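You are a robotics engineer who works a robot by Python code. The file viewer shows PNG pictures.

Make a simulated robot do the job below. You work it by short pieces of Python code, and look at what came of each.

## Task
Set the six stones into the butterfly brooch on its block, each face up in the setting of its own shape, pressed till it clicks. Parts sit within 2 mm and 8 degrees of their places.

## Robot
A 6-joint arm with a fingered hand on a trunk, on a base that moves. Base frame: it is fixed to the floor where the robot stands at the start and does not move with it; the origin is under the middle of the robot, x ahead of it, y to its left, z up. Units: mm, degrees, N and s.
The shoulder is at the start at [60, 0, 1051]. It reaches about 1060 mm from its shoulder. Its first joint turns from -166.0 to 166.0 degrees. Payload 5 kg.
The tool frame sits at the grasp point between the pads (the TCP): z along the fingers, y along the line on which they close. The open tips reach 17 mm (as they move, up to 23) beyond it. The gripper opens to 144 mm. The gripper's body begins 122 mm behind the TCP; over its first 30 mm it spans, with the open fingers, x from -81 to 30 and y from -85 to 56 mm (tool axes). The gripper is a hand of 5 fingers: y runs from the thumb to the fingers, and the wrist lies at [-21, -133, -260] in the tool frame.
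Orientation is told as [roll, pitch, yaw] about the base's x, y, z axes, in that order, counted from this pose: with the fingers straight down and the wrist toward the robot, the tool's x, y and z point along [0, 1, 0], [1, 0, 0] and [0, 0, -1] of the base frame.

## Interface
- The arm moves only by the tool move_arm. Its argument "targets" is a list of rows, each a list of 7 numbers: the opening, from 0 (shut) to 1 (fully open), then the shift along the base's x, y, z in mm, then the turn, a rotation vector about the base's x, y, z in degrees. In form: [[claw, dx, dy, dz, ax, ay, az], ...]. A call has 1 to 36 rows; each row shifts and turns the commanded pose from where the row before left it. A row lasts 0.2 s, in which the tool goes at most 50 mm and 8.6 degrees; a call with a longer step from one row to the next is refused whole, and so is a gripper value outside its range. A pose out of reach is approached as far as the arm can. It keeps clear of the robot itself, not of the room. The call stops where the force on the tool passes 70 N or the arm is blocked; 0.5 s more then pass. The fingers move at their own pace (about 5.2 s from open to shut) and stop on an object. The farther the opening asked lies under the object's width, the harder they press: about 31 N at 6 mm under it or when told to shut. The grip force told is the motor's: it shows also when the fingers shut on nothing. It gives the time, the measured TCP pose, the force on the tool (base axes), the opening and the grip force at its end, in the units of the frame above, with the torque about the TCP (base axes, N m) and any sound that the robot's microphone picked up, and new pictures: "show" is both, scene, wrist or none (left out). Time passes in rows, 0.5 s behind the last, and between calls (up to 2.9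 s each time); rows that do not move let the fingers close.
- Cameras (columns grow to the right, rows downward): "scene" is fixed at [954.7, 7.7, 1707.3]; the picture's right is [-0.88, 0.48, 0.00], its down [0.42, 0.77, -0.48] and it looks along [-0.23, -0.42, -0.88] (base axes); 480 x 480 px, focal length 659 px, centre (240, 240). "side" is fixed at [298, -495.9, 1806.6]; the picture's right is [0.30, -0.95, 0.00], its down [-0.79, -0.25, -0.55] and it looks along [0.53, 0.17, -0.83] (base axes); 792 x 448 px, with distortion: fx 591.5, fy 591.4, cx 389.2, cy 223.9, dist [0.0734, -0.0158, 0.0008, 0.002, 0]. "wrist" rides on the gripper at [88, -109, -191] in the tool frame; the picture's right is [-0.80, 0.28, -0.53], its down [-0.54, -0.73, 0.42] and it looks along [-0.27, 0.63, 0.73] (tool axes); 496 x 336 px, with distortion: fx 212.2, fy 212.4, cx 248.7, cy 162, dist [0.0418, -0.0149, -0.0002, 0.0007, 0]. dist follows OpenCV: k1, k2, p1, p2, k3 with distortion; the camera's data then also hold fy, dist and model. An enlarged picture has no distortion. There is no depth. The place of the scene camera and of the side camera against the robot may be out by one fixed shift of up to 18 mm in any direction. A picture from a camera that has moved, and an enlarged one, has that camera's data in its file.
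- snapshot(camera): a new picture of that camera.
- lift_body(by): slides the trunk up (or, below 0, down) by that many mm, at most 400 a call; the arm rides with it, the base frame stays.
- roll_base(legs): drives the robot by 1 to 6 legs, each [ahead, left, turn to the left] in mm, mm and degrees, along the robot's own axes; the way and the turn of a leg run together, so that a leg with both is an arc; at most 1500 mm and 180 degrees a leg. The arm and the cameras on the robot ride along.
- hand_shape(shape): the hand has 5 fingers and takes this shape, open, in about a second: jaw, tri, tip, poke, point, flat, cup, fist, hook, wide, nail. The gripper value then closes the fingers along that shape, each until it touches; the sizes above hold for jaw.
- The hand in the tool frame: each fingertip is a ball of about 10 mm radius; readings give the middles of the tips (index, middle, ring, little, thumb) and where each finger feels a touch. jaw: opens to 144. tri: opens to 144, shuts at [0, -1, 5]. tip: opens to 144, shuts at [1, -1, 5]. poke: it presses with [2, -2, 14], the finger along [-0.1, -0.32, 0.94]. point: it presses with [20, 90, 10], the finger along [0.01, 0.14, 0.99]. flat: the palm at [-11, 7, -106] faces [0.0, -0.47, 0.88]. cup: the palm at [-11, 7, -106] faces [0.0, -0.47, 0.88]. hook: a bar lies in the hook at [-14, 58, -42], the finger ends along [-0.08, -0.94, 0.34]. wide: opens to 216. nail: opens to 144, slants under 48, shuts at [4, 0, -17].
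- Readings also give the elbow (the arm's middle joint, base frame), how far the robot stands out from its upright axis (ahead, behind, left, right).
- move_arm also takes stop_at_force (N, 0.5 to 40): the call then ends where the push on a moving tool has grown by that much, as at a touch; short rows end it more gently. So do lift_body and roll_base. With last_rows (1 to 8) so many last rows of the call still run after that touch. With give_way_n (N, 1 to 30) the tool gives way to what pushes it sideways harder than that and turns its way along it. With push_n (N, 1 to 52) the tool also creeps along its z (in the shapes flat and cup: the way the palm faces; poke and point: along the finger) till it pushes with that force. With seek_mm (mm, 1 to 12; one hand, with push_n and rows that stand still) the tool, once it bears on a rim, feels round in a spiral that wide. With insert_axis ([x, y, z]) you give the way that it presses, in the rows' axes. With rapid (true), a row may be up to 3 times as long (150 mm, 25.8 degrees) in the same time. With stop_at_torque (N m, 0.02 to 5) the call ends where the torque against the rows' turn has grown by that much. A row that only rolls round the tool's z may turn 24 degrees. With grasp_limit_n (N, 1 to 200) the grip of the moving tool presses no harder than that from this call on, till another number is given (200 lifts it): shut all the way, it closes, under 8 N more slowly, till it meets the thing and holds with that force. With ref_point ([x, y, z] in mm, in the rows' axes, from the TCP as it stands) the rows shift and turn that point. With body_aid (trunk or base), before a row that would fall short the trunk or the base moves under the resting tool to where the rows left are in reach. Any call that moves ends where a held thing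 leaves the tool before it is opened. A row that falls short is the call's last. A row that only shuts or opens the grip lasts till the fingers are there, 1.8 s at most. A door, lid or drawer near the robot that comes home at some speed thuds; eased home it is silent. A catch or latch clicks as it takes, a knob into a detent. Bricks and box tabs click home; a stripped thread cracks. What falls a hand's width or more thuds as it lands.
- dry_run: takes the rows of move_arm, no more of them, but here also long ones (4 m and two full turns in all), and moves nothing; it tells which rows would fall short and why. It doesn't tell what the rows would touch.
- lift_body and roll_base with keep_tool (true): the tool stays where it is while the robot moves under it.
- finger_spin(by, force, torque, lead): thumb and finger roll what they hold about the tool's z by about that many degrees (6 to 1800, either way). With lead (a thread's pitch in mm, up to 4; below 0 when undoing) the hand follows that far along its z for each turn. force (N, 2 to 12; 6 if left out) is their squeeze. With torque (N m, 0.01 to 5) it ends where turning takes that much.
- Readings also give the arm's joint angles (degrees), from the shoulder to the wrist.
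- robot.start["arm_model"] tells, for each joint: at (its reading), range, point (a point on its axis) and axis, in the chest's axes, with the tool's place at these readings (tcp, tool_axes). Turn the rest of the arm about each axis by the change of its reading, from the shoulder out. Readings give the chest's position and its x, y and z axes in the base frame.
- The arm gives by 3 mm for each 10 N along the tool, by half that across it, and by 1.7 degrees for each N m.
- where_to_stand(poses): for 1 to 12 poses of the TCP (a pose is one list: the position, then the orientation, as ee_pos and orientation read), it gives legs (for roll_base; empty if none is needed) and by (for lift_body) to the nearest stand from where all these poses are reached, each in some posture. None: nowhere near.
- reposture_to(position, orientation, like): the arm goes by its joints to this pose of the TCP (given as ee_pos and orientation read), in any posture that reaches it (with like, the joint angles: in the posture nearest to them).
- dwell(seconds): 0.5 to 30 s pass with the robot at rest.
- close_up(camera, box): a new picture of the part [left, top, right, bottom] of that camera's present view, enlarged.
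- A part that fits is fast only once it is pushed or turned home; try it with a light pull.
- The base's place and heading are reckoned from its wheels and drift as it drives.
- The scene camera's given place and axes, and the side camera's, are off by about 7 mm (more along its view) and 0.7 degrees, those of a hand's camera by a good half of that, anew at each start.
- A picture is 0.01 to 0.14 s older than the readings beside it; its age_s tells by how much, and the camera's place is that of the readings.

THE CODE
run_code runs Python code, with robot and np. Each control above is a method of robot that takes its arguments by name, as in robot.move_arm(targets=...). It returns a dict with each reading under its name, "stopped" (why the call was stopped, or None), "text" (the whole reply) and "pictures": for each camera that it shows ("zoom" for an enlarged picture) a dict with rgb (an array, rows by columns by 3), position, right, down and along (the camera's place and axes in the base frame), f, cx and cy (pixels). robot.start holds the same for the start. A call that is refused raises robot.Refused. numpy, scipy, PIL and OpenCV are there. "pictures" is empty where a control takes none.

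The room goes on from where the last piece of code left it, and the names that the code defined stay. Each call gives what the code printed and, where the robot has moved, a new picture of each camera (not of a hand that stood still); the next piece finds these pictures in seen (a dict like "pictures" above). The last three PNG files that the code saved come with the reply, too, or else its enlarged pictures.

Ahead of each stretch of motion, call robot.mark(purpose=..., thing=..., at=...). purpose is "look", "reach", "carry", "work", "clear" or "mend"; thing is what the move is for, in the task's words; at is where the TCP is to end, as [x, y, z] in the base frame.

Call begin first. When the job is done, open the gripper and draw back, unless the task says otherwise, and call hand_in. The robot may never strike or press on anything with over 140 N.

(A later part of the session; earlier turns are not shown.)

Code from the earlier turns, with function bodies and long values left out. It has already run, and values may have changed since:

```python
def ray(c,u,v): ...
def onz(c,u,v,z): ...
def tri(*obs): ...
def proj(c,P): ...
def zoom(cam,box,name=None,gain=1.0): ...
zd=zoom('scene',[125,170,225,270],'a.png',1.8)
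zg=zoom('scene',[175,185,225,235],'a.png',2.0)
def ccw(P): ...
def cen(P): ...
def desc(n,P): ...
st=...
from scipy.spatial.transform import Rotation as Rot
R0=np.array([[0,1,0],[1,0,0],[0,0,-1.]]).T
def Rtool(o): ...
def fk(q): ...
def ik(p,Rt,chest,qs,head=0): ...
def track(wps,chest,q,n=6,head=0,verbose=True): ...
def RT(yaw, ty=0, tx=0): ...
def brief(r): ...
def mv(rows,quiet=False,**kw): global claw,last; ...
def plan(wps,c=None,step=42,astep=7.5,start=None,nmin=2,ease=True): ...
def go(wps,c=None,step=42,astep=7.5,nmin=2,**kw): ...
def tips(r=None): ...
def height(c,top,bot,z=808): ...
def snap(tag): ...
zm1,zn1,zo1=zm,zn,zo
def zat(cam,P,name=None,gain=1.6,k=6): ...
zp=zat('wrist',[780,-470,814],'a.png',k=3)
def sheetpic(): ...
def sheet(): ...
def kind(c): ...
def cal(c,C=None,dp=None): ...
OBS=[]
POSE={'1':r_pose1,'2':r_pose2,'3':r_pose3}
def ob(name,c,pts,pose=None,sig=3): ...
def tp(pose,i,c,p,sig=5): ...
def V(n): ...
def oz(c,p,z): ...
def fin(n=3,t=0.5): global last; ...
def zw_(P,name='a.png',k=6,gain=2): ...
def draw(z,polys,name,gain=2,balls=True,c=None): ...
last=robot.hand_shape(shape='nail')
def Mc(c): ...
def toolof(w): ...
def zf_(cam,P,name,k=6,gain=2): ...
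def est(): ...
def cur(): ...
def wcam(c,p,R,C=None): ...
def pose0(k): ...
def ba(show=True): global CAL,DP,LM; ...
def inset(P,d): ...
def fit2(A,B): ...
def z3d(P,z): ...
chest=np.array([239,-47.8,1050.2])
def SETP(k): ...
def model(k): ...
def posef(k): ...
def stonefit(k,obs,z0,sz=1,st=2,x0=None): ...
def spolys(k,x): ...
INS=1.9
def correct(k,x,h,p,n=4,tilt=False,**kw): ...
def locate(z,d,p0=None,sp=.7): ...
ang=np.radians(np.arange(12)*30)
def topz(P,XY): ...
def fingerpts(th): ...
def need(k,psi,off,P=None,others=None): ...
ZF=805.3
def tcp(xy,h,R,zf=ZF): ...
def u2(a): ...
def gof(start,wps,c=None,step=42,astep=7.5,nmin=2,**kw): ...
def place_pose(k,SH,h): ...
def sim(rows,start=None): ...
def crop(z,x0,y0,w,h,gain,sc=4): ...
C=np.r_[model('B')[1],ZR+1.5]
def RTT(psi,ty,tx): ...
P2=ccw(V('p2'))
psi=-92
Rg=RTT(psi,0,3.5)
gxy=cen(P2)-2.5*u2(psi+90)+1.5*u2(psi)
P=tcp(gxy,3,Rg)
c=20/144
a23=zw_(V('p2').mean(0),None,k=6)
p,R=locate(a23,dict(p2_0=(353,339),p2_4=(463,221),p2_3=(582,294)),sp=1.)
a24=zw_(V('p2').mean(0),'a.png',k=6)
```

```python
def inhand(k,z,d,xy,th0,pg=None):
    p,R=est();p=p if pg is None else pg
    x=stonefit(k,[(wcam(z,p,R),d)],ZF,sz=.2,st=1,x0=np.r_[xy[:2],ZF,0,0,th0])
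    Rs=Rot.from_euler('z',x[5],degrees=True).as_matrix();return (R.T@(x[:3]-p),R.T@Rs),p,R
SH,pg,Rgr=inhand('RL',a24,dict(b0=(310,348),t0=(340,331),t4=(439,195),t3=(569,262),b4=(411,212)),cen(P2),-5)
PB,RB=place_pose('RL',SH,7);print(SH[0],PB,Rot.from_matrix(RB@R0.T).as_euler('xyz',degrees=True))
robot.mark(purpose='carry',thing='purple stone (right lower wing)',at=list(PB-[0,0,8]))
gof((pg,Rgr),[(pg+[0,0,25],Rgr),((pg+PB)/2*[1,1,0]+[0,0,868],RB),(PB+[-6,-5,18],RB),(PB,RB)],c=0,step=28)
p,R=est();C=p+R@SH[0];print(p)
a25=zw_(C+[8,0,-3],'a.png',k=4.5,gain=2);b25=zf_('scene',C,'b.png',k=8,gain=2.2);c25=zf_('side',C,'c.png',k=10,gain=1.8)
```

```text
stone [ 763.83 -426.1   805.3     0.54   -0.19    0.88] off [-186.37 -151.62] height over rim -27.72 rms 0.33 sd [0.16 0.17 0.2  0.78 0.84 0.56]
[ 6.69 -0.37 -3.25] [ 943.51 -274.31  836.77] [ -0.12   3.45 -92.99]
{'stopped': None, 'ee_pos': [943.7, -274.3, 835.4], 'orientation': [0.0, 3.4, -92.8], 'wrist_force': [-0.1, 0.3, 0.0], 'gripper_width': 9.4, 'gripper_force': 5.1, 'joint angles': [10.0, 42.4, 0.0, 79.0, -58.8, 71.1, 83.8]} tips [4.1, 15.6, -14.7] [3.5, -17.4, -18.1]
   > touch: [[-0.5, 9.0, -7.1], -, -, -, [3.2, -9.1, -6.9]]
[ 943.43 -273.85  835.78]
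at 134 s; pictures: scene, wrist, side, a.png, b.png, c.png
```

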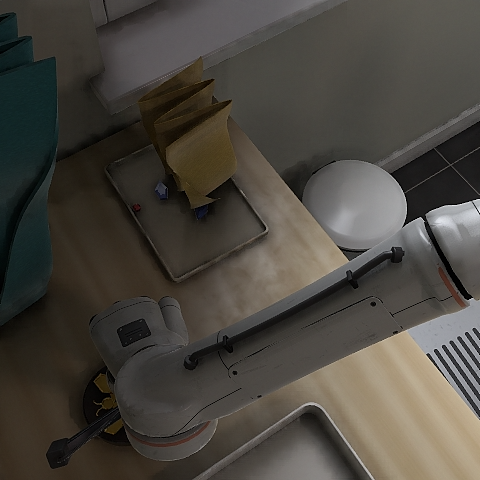

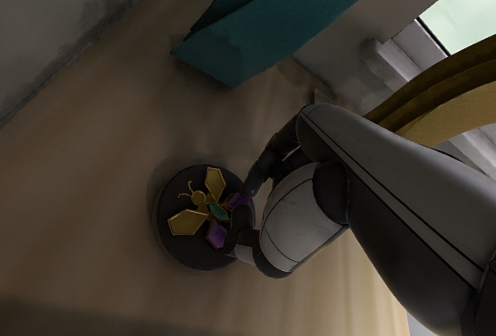

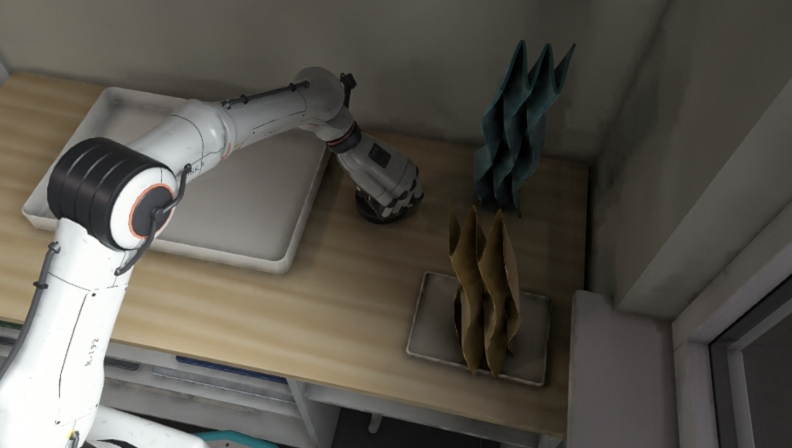

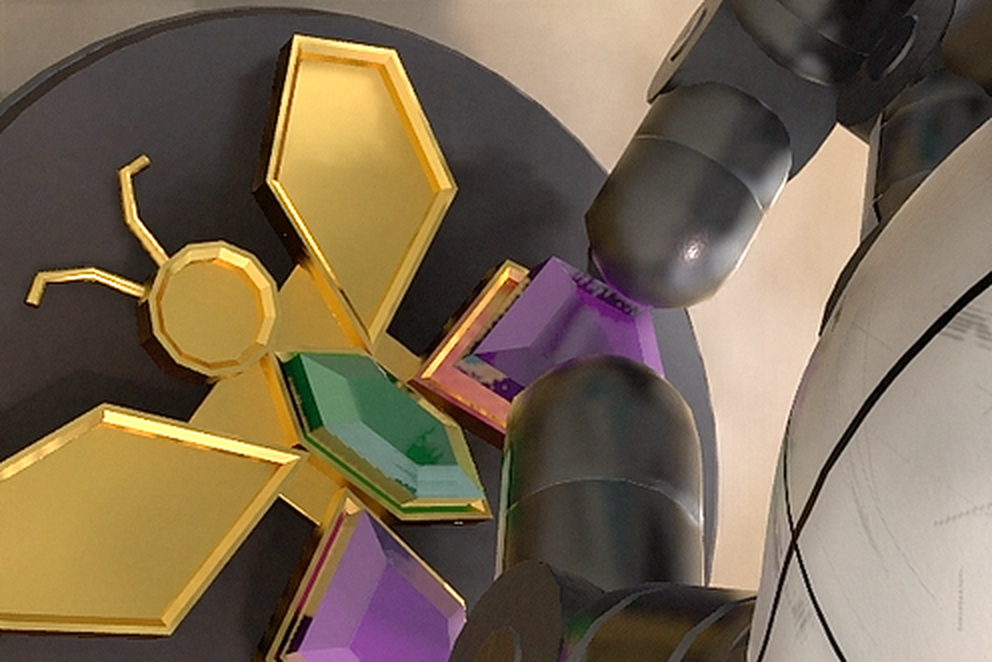

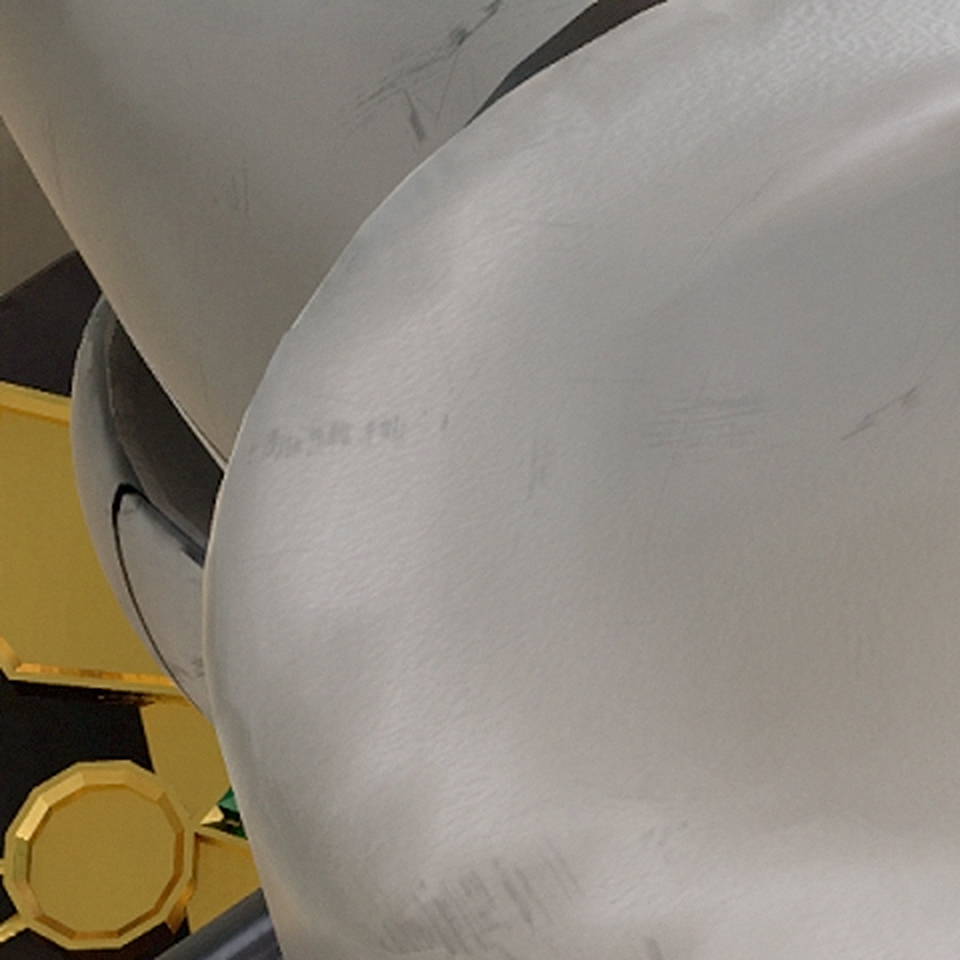

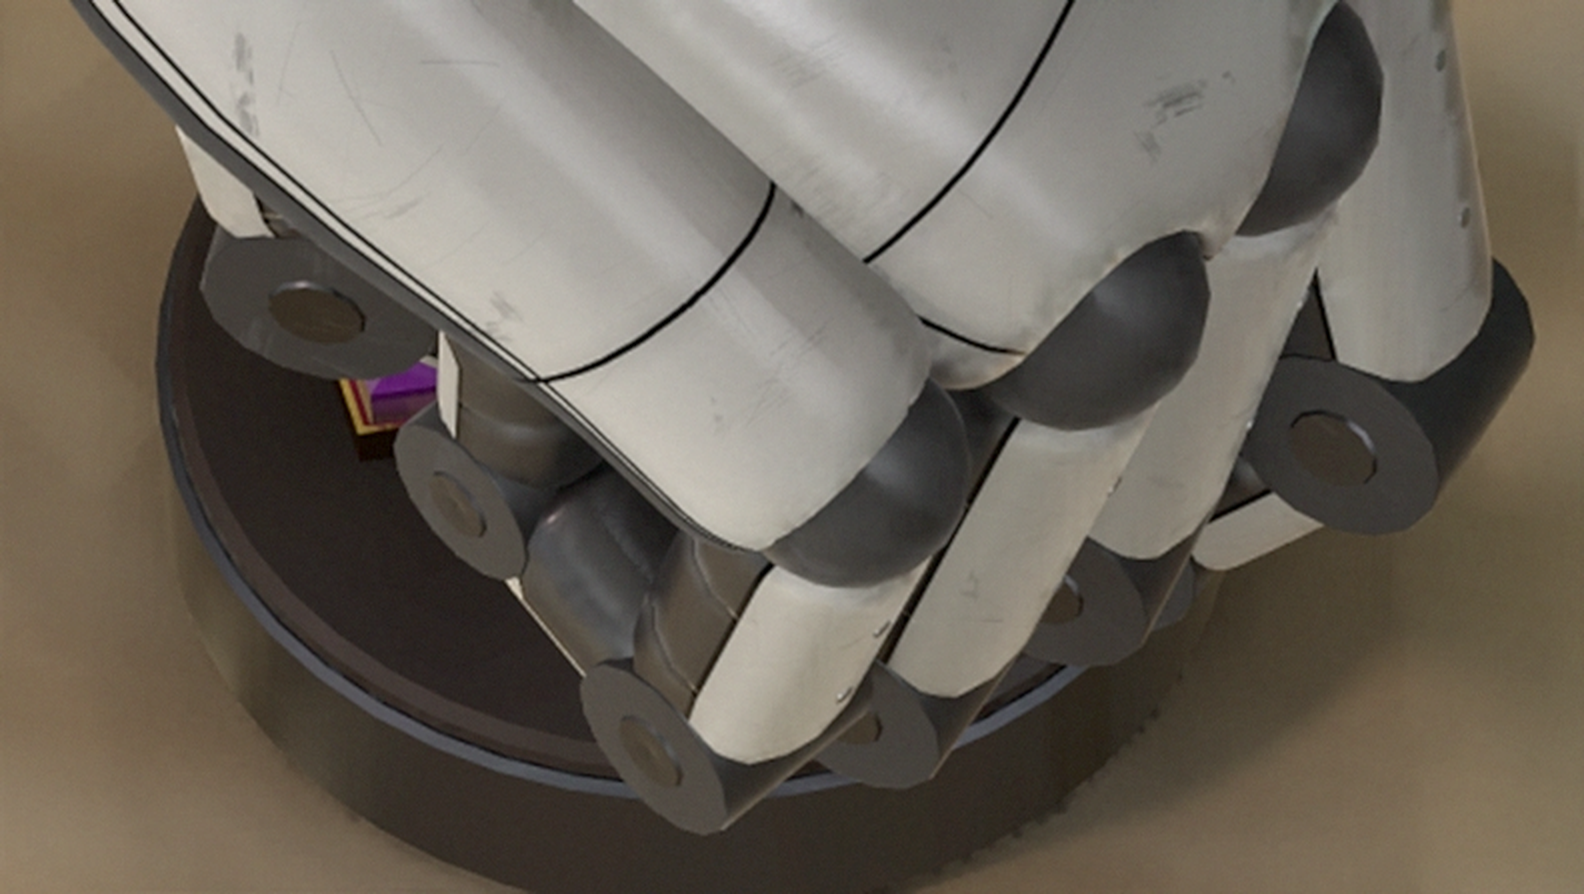

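```python
POSE['25']=last
ob('RU',a25,[(371,353),(458,188),(395,47),(295,35),(266,181)],'25');ob('RL',a25,[(414,379),None,None,None,(508,260)],'25');ob('LU',a25,[(308,454),(169,633),None,None,(102,404)],'25');ob('H',a25,[(211,308)],'25');ob('B',a25,[None,None,None,(491,519)],'25')
ba(False);ZR=np.mean([LM[f'LL_{i}'][2] for i in range(5)])
p,R=posef('25');wc=wcam(a25,p,R);print(p,ZR)
x=stonefit('RL',[(wc,dict(b0=(452,365),t0=(474,354),t4=(554,256),t3=(651,308)))],(p+R@SH[0])[2],sz=.3)
draw(a25,spolys('RL',x)+[SETP('RL')],'a.png',c=wc,balls=False,gain=1.8)
```

```text
[ 943.21 -273.56  835.83] 832.9435893638804
stone [ 950.33 -273.91  839.11   -0.48    0.37   -2.03] off [0.01 0.77] height over rim 6.17 rms 0.29 sd [0.26 0.27 0.3  1.54 1.55 0.82]
at 134 s; pictures: a.png
```

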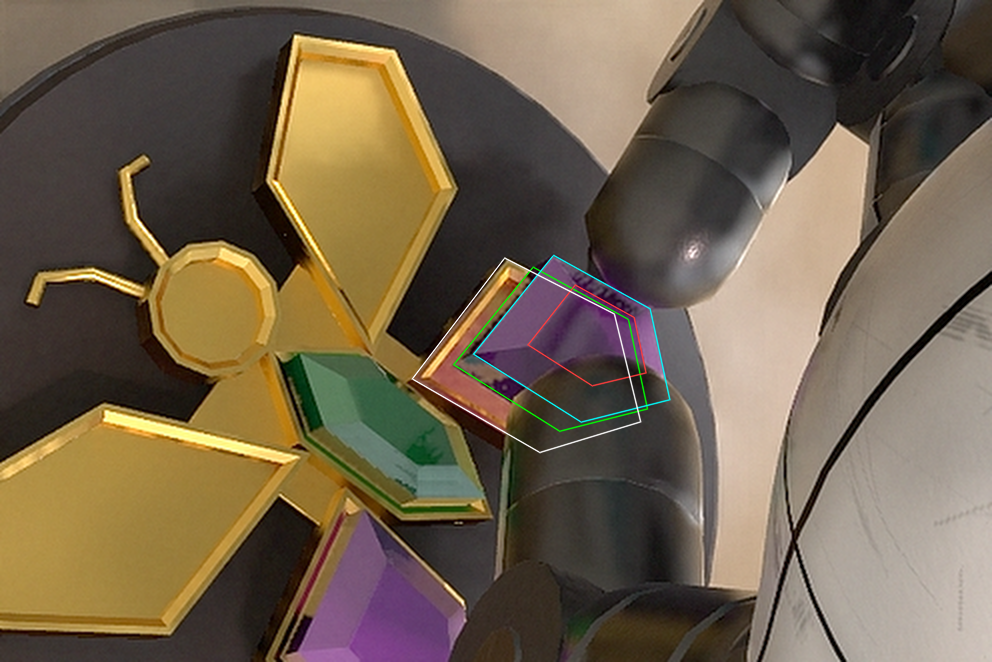

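```python
def insert(k,x,p,F=6,n=3,h=1.5):
    m,c=model(k);rv=np.array([0,0,-x[5]]);Rr=Rot.from_rotvec(np.radians(rv)).as_matrix()
    d=np.r_[c,ZR+h]+Rr@(p-x[:3])-p
    return mv([[0,*(d/n),*(rv/n)]]*n+[[0,0,0,-.7,0,0,0]]*13,stop_at_force=F)
robot.mark(purpose='work',thing='purple stone (right lower wing)',at=[943,-274,828])
x[5]=-1.5
insert('RL',x,p);print(est()[0])
a26=zw_(C+[8,0,-6],'a.png',k=4.5,gain=2)
```

```text
{'stopped': "stopped in row 14: the force on the tool changed by as much as was asked; the commanded pose now lies on the row's line, as far along as the tool got", 'ee_pos': [943.6, -273.1, 827.8], 'orientation': [-0.2, 3.4, -91.3], 'wrist_force': [0.8, -0.4, 2.2], 'gripper_width': 10.0, 'gripper_force': 5.2, 'joint angles': [10.2, 42.7, 0.0, 79.7, -58.7, 69.2, 83.7]} tips [3.5, 15.1, -15.0] [2.8, -16.7, -17.8]
   > touch: [[0.2, 8.7, -6.8], -, -, -, [2.4, -8.8, -6.9]]
   > stopped in row 14: the force on the tool changed by as much as was asked; the commanded pose now lies on the row's line, as far along as the tool got
[ 943.27 -274.2   827.59]
at 137 s; pictures: scene, wrist, side, a.png
```

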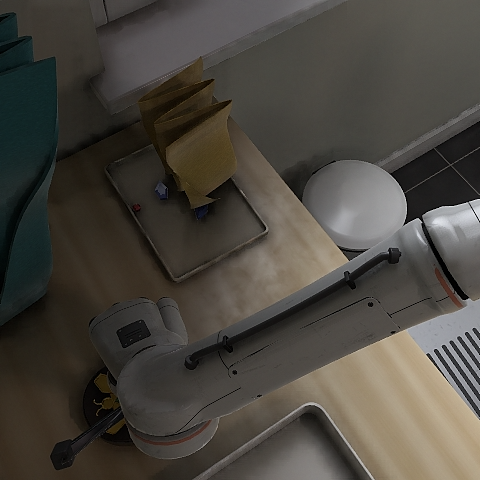

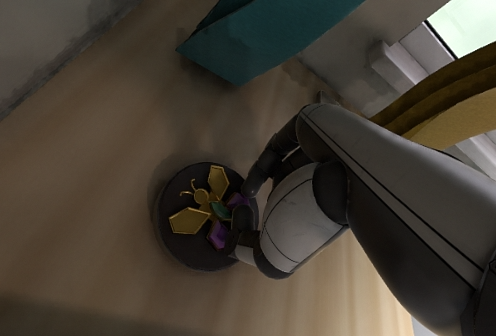

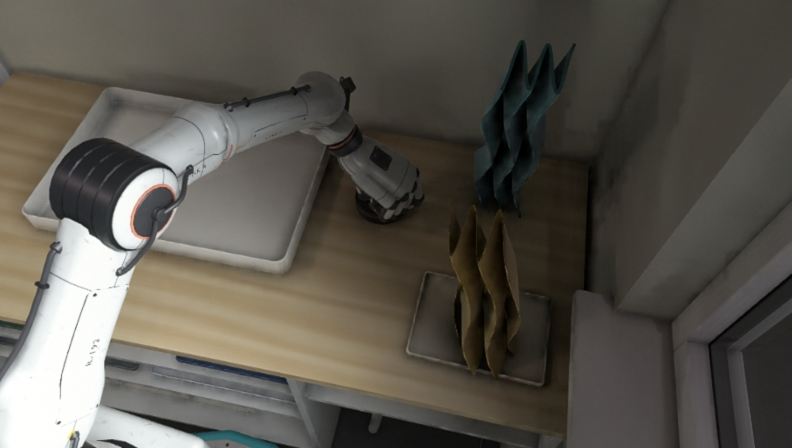

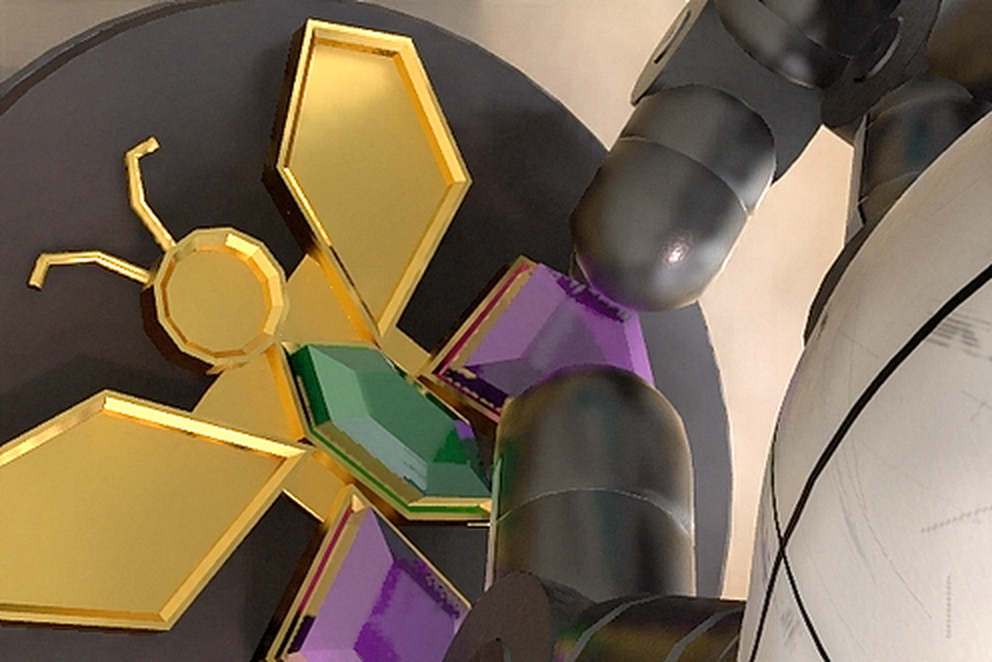

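```python
p,R=locate(a26,dict(RU_1=(471,181),RU_2=(410,35),RU_3=(309,18),RU_4=(277,168),LU_4=(104,391),LU_1=(168,626),RL_4=(522,256)));wc=wcam(a26,p,R)
x=stonefit('RL',[(wc,dict(t0=(462,363),t4=(541,263),t3=(639,316)))],ZR-1.2,sz=.3)
mv([[0,0,0,-.8,0,0,0]]*8,stop_at_force=10);print(est()[0])
```

```text
tool [ 943.37 -268.89  833.67] shift [ 0.1   5.31  6.08  0.06 -0.45 -1.17] res [ -8.88 -26.38 -11.12 -18.51 -10.17 -16.5   -5.95 -23.89   5.64 -29.83   7.98 -35.95  22.18 161.34]
stone [ 947.51 -271.51  831.77   -1.13    1.19   -1.53] off [-2.81  3.17] height over rim -1.17 rms 0.46 sd [0.31 0.28 0.3  1.64 1.64 0.93]
{'stopped': None, 'ee_pos': [943.5, -275.0, 828.0], 'orientation': [0.5, 3.5, -91.1], 'wrist_force': [-3.3, -0.3, 11.0], 'gripper_width': 10.9, 'gripper_force': 4.8, 'joint angles': [10.2, 42.6, 0.0, 80.2, -58.6, 68.3, 84.5]} tips [4.6, 14.6, -16.0] [2.8, -16.7, -17.8]
   > touch: [[4.1, 9.4, -6.3], -, -, -, [5.6, -14.5, -7.4]]
   > heard: snap
[ 943.52 -274.3   827.81]
at 139 s; pictures: scene, wrist, side
```

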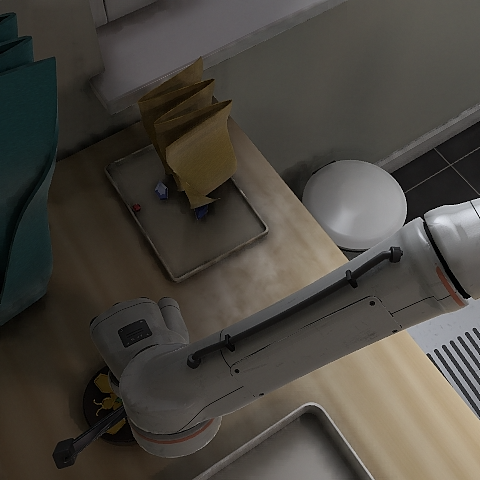

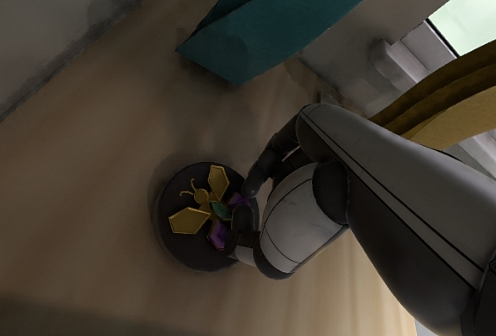

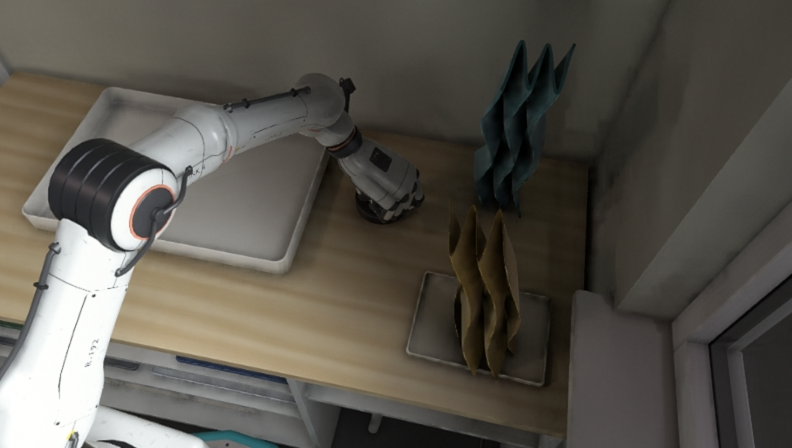

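```python
mv([[0,0,0,2,0,0,0]]*4+[[0,0,0,1.5,0,0,0]]+[[0]*7]*2);print(est()[0])
OBS[:]=[(('RL_1',)+o[1:]) if (o[0]=='RL_4' and o[3]=='25') else o for o in OBS]
ba();ZR=np.mean([LM[f'LL_{i}'][2] for i in range(5)])
a27=zw_(C+[8,0,-6],'a.png',k=4.5,gain=2)
```

```text
{'stopped': 'stopped in row 7: the held thing left the tool; the commanded pose is now the measured one', 'ee_pos': [943.7, -275.7, 832.8], 'orientation': [0.1, 3.3, -91.2], 'wrist_force': [0.9, -0.3, 1.7], 'gripper_width': 0.8, 'gripper_force': 0.4, 'joint angles': [10.2, 42.2, 0.0, 79.9, -58.7, 69.2, 83.6]} tips [5.0, 11.2, -15.8] [3.7, -11.4, -18.1]
   > mean force: [0.15, -0.69, 0.55]
   > touch: [[8.5, 4.4, -5.4], -, -, -, -]
   > stopped in row 7: the held thing left the tool; the commanded pose is now the measured one
[ 943.01 -274.59  832.73]
rms 0.5720984825690705 max 2.447565348833374
{'scene': array([ 0.42, -3.71,  3.05, -0.49,  0.73, -0.92]), 'side': array([-4.41,  5.51, -4.37, -0.06, -0.27, -0.07]), 'wrist': array([ 6.  ,  0.4 , -4.18,  0.13,  0.39,  0.29])}
{'1': array([-0.04,  0.46, -0.21,  0.02,  0.01,  0.  ]), '10': array([-0.17,  0.05, -0.08, -0.  ,  0.  ,  0.  ]), '18': array([ 0.31,  0.04, -0.1 , -0.02,  0.01, -0.01]), '2': array([ 0.11, -0.62,  0.35, -0.02, -0.02,  0.  ]), '25': array([-0.13,  0.16, -0.07,  0.02,  0.01,  0.04]), '3': array([-0.07, -0.3 ,  0.14, -0.03, -0.02, -0.04]), '4': array([-0.37, -0.18,  0.24, -0.01,  0.01,  0.  ]), '6': array([-0.28,  0.73, -0.28,  0.04,  0.02, -0.01]), '7': array([ 0.61,  0.01, -0.14, -0.01, -0.  ,  0.01]), '8': array([ 0.11, -0.44,  0.15, -0.  , -0.  , -0.01]), '9': array([ 0.01,  0.14, -0.03, -0.01,  0.  ,  0.01])}
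tip res [-1.22  0.06  0.68 -0.83  0.19 -0.45 -0.38  0.24  0.59 -0.34 -0.19 -0.32 -0.08  0.06 -0.02  0.8   0.28 -0.28 -0.3   0.99]
z [np.float64(810.8873831419154), np.float64(833.1454646506218)]
at 141 s; pictures: scene, wrist, side, a.png
```

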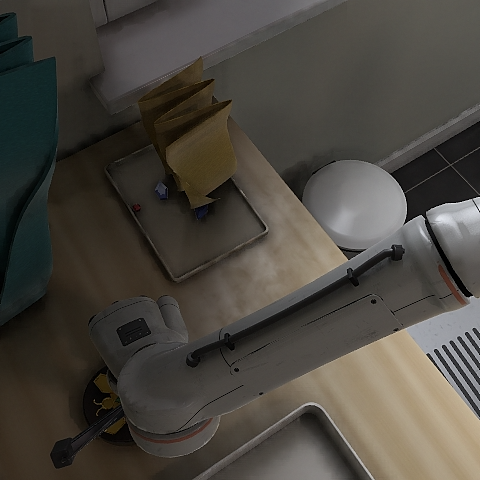

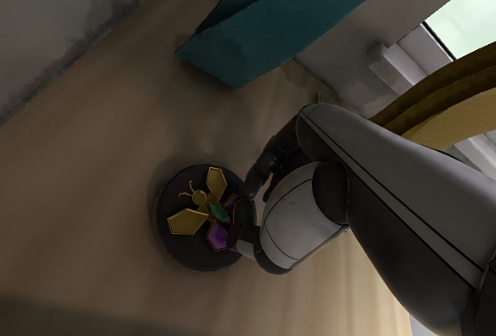

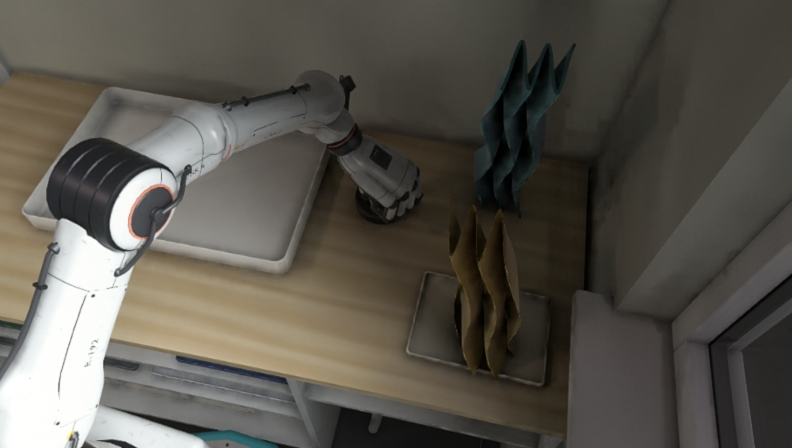

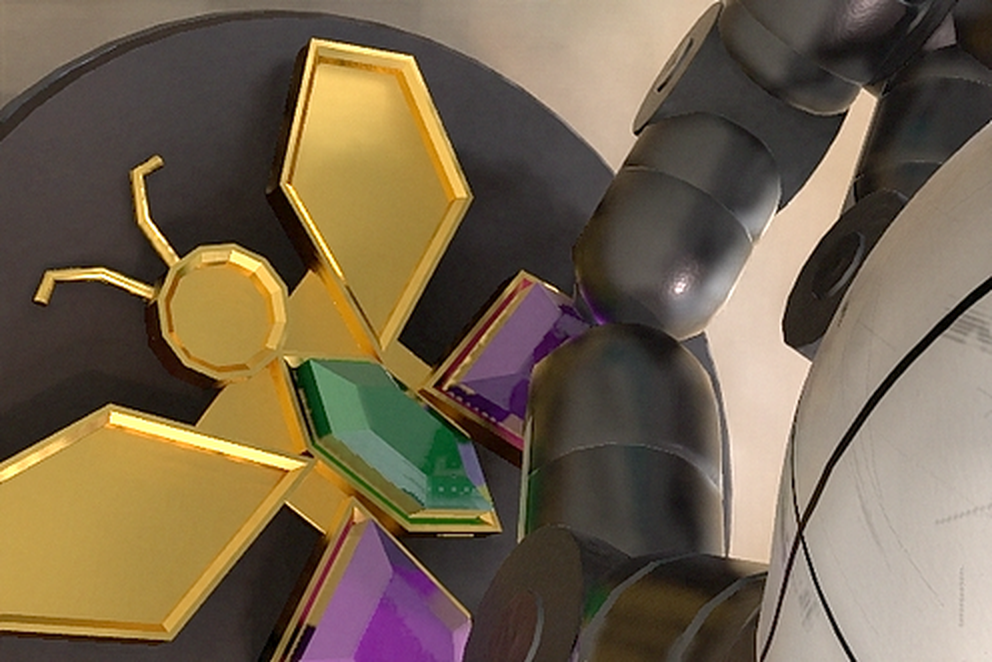

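```python
POLY={k:inset(SETP(k),INS) for k in('LL','RL','LU','RU','B')};Hc=LM['H_0'][:2];POLY['H']=Hc+5.9*np.c_[np.cos(ang),np.sin(ang)]
c2=wcam(zp,*posef('2'));c1=wcam(zo1,*posef('1'))
xb2=stonefit('LU',[(cal(zg),dict(t0=(428,648),t1=(615,493),b0=(432,680),c0=(459,542),c1=(575,449))),(c2,dict(t0=(523,380)))],ZF,sz=.3,st=.5,x0=np.r_[745,-492,ZF,0,0,-176])
xb1=stonefit('RU',[(cal(zd),{f't{i}':q for i,q in enumerate(st['b1'])})],ZF,sz=.3,st=.5,x0=np.r_[785,-545,ZF,0,0,137])
draw(zg,spolys('LU',xb2),'a.png',balls=False);draw(zo1,spolys('LU',xb2)[1:2],'b.png',balls=False,c=c1)
print([(o,need('LU',102,o)) for o in(0,3,5,7,9)]);print([(o,need('LU',110,o)) for o in(-3,0,3,5)])
for ps_ in(-122,-131): print([(o,need('RU',ps_,o)) for o in(-7,-5,-3,0,3)])
def q_at(xy,h,R,qs,zf):
    q,e=ik(tcp(xy,h,R,zf),R,chest,np.array(qs,float),0.2);return q.round(0),round(e,1)
for ps_ in(102,110):
    for ty in(12,16,20,24,28): print('LU',ps_,ty,[q_at(model('LU')[1]+(4 if ps_==102 else 0)*u2(ps_+90),2,RTT(ps_,ty,tx),[25,60,0,45,0,110,-150],ZR) for tx in(0,3)])
for ps_,o in((-122,-4),(-131,2)):
    for ty in(0,-4,-8,-12): print('RU',ps_,ty,[q_at(model('RU')[1]+o*u2(ps_+90),2,RTT(ps_,ty,tx),[8,60,0,45,-70,110,70],ZR) for tx in(0,4)])
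```

```text
stone [ 742.95 -485.53  805.27   -0.12    0.27 -176.22] off [-247.74 -250.09] height over rim -27.87 rms 1.49 sd [0.18 0.22 0.3  0.49 0.48 0.65]
stone [ 784.57 -543.32  805.31   -0.19   -0.02  137.23] off [-196.9  -257.11] height over rim -27.84 rms 0.46 sd [0.2  0.29 0.3  0.48 0.49 0.75]
[(0, {'H': 5.2}), (3, {'H': 5.8}), (5, {'H': 5.9}), (7, {'H': 5.9}), (9, {'B': 0.7, 'H': 5.6})]
[(-3, {'H': 1.1}), (0, {'H': 4.4}), (3, {'H': 5.4}), (5, {'H': 5.8})]
[(-7, {'H': 5.8}), (-5, {'H': 5.9}), (-3, {'H': 5.7}), (0, {'H': 5.0}), (3, {'H': 3.6})]
[(-7, {'H': 6.1}), (-5, {'H': 5.7}), (-3, {'H': 5.1}), (0, {'H': 4.1}), (3, {'H': 0.8})]
LU 102 12 [(array([  25.,   72.,    0.,   28.,   -4.,  117., -172.]), np.float64(0.8)), (array([  25.,   68.,    0.,   34.,   -3.,  111., -170.]), np.float64(0.0))]
LU 102 16 [(array([  26.,   66.,    0.,   39.,    3.,  107., -172.]), np.float64(6.7)), (array([  25.,   63.,    0.,   43.,    3.,  104., -172.]), np.float64(1.0))]
LU 102 20 [(array([  26.,   62.,    0.,   46.,    8.,  101., -172.]), np.float64(16.6)), (array([  26.,   60.,    0.,   50.,    8.,   97., -172.]), np.float64(11.6))]
LU 102 24 [(array([  26.,   59.,    0.,   51.,   12.,   95., -172.]), np.float64(28.4)), (array([  26.,   57.,    0.,   55.,   12.,   92., -172.]), np.float64(24.0))]
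LU 102 28 [(array([  26.,   57.,    0.,   55.,   15.,   91., -172.]), np.float64(41.5)), (array([  26.,   55.,    0.,   58.,   15.,   87., -172.]), np.float64(37.7))]
LU 110 12 [(array([  23.,   70.,    0.,   30.,   -5.,  115., -172.]), np.float64(34.5)), (array([  23.,   68.,    0.,   33.,   -6.,  112., -172.]), np.float64(27.3))]
LU 110 16 [(array([  24.,   68.,    0.,   35.,   -1.,  110., -172.]), np.float64(38.9)), (array([  23.,   65.,    0.,   39.,   -1.,  106., -172.]), np.float64(32.8))]
LU 110 20 [(array([  24.,   65.,    0.,   40.,    3.,  105., -172.]), np.float64(46.5)), (array([  23.,   63.,    0.,   44.,    3.,  101., -172.]), np.float64(41.4))]
LU 110 24 [(array([  24.,   63.,    0.,   43.,    6.,  101., -172.]), np.float64(56.3)), (array([  24.,   60.,    0.,   48.,    6.,   97., -172.]), np.float64(52.0))]
LU 110 28 [(array([  24.,   62.,    0.,   47.,    9.,   97., -172.]), np.float64(67.7)), (array([  24.,   59.,    0.,   51.,    9.,   93., -172.]), np.float64(64.0))]
RU -122 0 [(array([  9.,  63.,   0.,  44., -68., 109.,  84.]), np.float64(0.0)), (array([ 10.,  61.,   0.,  48., -63., 104.,  85.]), np.float64(0.0))]
RU -122 -4 [(array([  8.,  59.,   0.,  52., -66., 101.,  93.]), np.float64(0.0)), (array([ 10.,  57.,   0.,  55., -61.,  97.,  94.]), np.float64(0.0))]
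RU -122 -8 [(array([  8.,  56.,   0.,  59., -66.,  95., 100.]), np.float64(0.0)), (array([  9.,  54.,   0.,  61., -61.,  90., 101.]), np.float64(0.0))]
RU -122 -12 [(array([  7.,  53.,   0.,  64., -66.,  89., 108.]), np.float64(0.0)), (array([  8.,  51.,   0.,  66., -61.,  85., 108.]), np.float64(0.0))]
RU -131 0 [(array([ 10.,  74.,   0.,  25., -76., 126.,  76.]), np.float64(0.0)), (array([ 11.,  68.,   0.,  33., -68., 118.,  82.]), np.float64(0.0))]
RU -131 -4 [(array([  9.,  67.,   0.,  38., -71., 115.,  89.]), np.float64(0.0)), (array([ 10.,  63.,   0.,  43., -64., 108.,  93.]), np.float64(0.0))]
RU -131 -8 [(array([  8.,  62.,   0.,  46., -68., 107.,  98.]), np.float64(0.0)), (array([  9.,  59.,   0.,  51., -63., 101., 101.]), np.float64(0.0))]
RU -131 -12 [(array([  7.,  59.,   0.,  53., -68., 100., 106.]), np.float64(0.0)), (array([  8.,  56.,   0.,  57., -63.,  95., 109.]), np.float64(0.0))]
at 141 s; pictures: a.png, b.png
```

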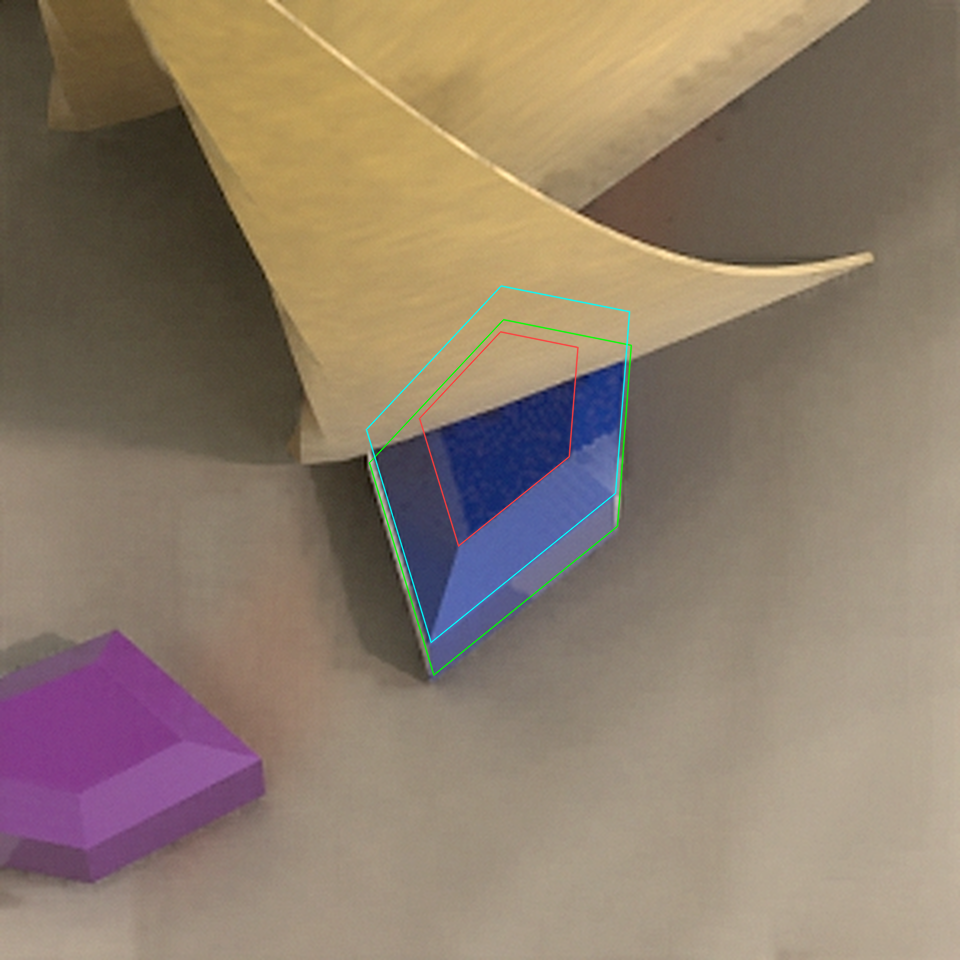

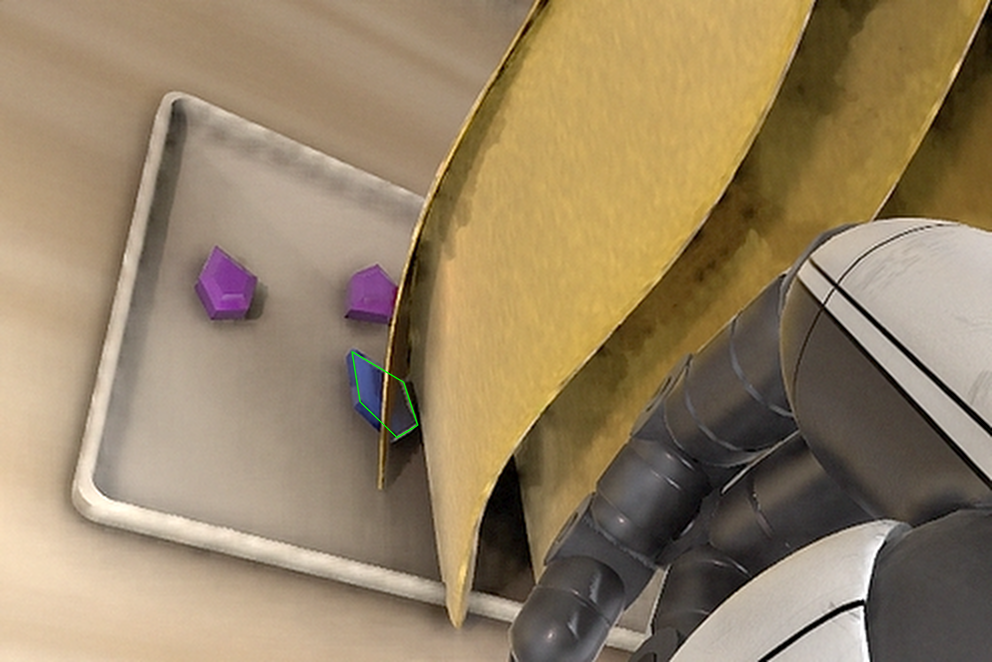

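```python
for ps_ in(96,99,102,105):
    for ty in(6,8,10,12): print('LU',ps_,ty,[(list(a[[3,6]]),b) for a,b in[q_at(model('LU')[1]+5.5*u2(ps_+90),2,RTT(ps_,ty,tx),[25,60,0,45,0,110,-150],ZR) for tx in(2,4)]].__repr__().replace('np.float64',''))
ch0=chest.copy()
for dz in(-100,100):
    chest=ch0+[0,0,dz];print(dz,q_at(model('LU')[1]+5.5*u2(189),2,RTT(99,10,4),[25,60,0,45,0,110,-150],ZR))
chest=ch0
for ps_ in(98,102):
    Rt=RTT(ps_,10,4);Pt=tcp(model('LU')[1]+5.5*u2(ps_+90),2,Rt,ZR)
    print(robot.dry_run(targets=plan([([900,-300,900],RT(0)),(Pt+[0,0,20],Rt),(Pt,Rt)]))['text'])
```

```text
LU 96 6 [([(22.0), (-163.0)], (0.0)), ([(28.0), (-161.0)], (0.0))]
LU 96 8 [([(31.0), (-163.0)], (0.0)), ([(35.0), (-161.0)], (0.0))]
LU 96 10 [([(37.0), (-163.0)], (0.0)), ([(40.0), (-162.0)], (0.0))]
LU 96 12 [([(42.0), (-164.0)], (0.0)), ([(44.0), (-163.0)], (0.0))]
LU 99 6 [([(12.0), (-168.0)], (2.0)), ([(20.0), (-165.0)], (0.0))]
LU 99 8 [([(24.0), (-167.0)], (0.0)), ([(30.0), (-165.0)], (0.0))]
LU 99 10 [([(32.0), (-167.0)], (0.0)), ([(36.0), (-166.0)], (0.0))]
LU 99 12 [([(38.0), (-168.0)], (0.0)), ([(41.0), (-166.0)], (0.0))]
LU 102 6 [([(12.0), (-171.0)], (6.1)), ([(12.0), (-170.0)], (2.4))]
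LU 102 8 [([(12.0), (-172.0)], (0.8)), ([(23.0), (-169.0)], (0.0))]
LU 102 10 [([(26.0), (-171.0)], (0.0)), ([(31.0), (-169.0)], (0.0))]
LU 102 12 [([(33.0), (-171.0)], (0.0)), ([(37.0), (-170.0)], (0.0))]
LU 105 6 [([(19.0), (-172.0)], (12.0)), ([(18.0), (-172.0)], (7.2))]
LU 105 8 [([(22.0), (-172.0)], (9.2)), ([(22.0), (-172.0)], (4.1))]
LU 105 10 [([(27.0), (-172.0)], (8.3)), ([(29.0), (-172.0)], (3.3))]
LU 105 12 [([(32.0), (-172.0)], (9.2)), ([(35.0), (-172.0)], (4.6))]
-100 (array([  24.,   66.,    0.,   23.,  -11.,  126., -168.]), np.float64(0.0))
100 (array([  24.,   75.,    0.,   36.,    2.,  100., -165.]), np.float64(0.0))
every row is in reach
fingertips at the last pose, as now bent (base frame): [[981.0, -226.0, 844.0], [991.0, -238.0, 898.0], [1011.0, -238.0, 914.0], [1026.0, -237.0, 927.0], [985.0, -248.0, 847.0]]
every row is in reach
fingertips at the last pose, as now bent (base frame): [[980.0, -227.0, 844.0], [990.0, -238.0, 898.0], [1011.0, -236.0, 914.0], [1026.0, -234.0, 927.0], [985.0, -248.0, 848.0]]
at 141 s; pictures: scene, wrist, side
```

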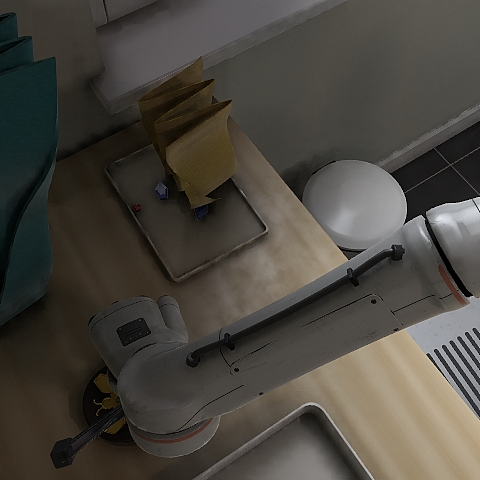

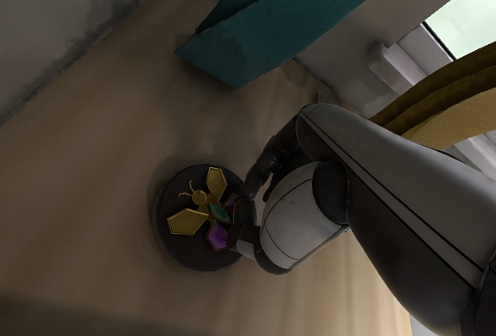

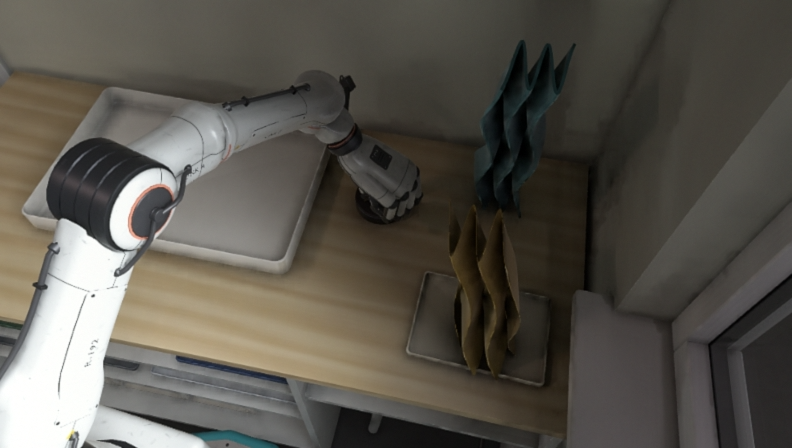

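```python
def grasp_xy(Pl,psi,off):
    Pl=np.array(Pl)[:,:2];c=cen(Pl);X,Y=u2(psi+90),u2(psi)
    D=np.concatenate([np.linspace(a,b,60) for a,b in zip(Pl,np.roll(Pl,-1,0))])-c
    y=(D@Y)[np.abs(D@X-off)<5.7];print('width',y.max()-y.min())
    return c+off*X+(y.max()+y.min())/2*Y
def leave_and_reach(prev,thing,c,P,Rg,mids):
    p,R=est()
    robot.mark(purpose='clear',thing=prev,at=[float(v) for v in p+[0,0,20]])
    mv([[c,0,0,6,0,0,0],[c,-4,-4,14,0,0,0]],quiet=True)
    p=(p+[-4,-4,20]+est()[0])/2
    robot.mark(purpose='reach',thing=thing,at=[float(v) for v in P])
    gof((p,R),mids+[(P+[5,4,34],Rg),(P+[0,0,15],Rg)],c=c)
psi=-78.2;Rg=RTT(psi,10,3);PL=spolys('LU',xb2)[1];P=tcp(grasp_xy(PL,psi,5),2.8,Rg);print(P)
leave_and_reach('purple stone (right lower wing)','blue stone (left upper wing)',22/144,P,Rg,[([850,-375,865],RTT(-85,5,3))])
a28=zw_(PL.mean(0)+[15,-15,0],None,k=3.5);draw(a28,[PL,V('b1')],'a.png',c=wcam(a28,*est()))
b28=zf_('scene',[970,-257,832],'b.png',k=6,gain=2);print(est()[0])
```

```text
width 20.640067183086195
[ 743.32 -485.13  802.81]
{'stopped': None, 'ee_pos': [744.3, -485.2, 817.4], 'orientation': [-10.0, 3.2, -78.4], 'wrist_force': [-0.4, 0.6, 0.6], 'gripper_width': 18.7, 'gripper_force': 0.1, 'joint angles': [35.7, 31.2, 0.0, 101.1, -62.3, 44.5, 66.0]} tips [3.8, 22.1, -15.0] [2.5, -21.9, -18.9]
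[ 743.74 -486.03  818.1 ]
at 144 s; pictures: scene, wrist, side, a.png, b.png
```

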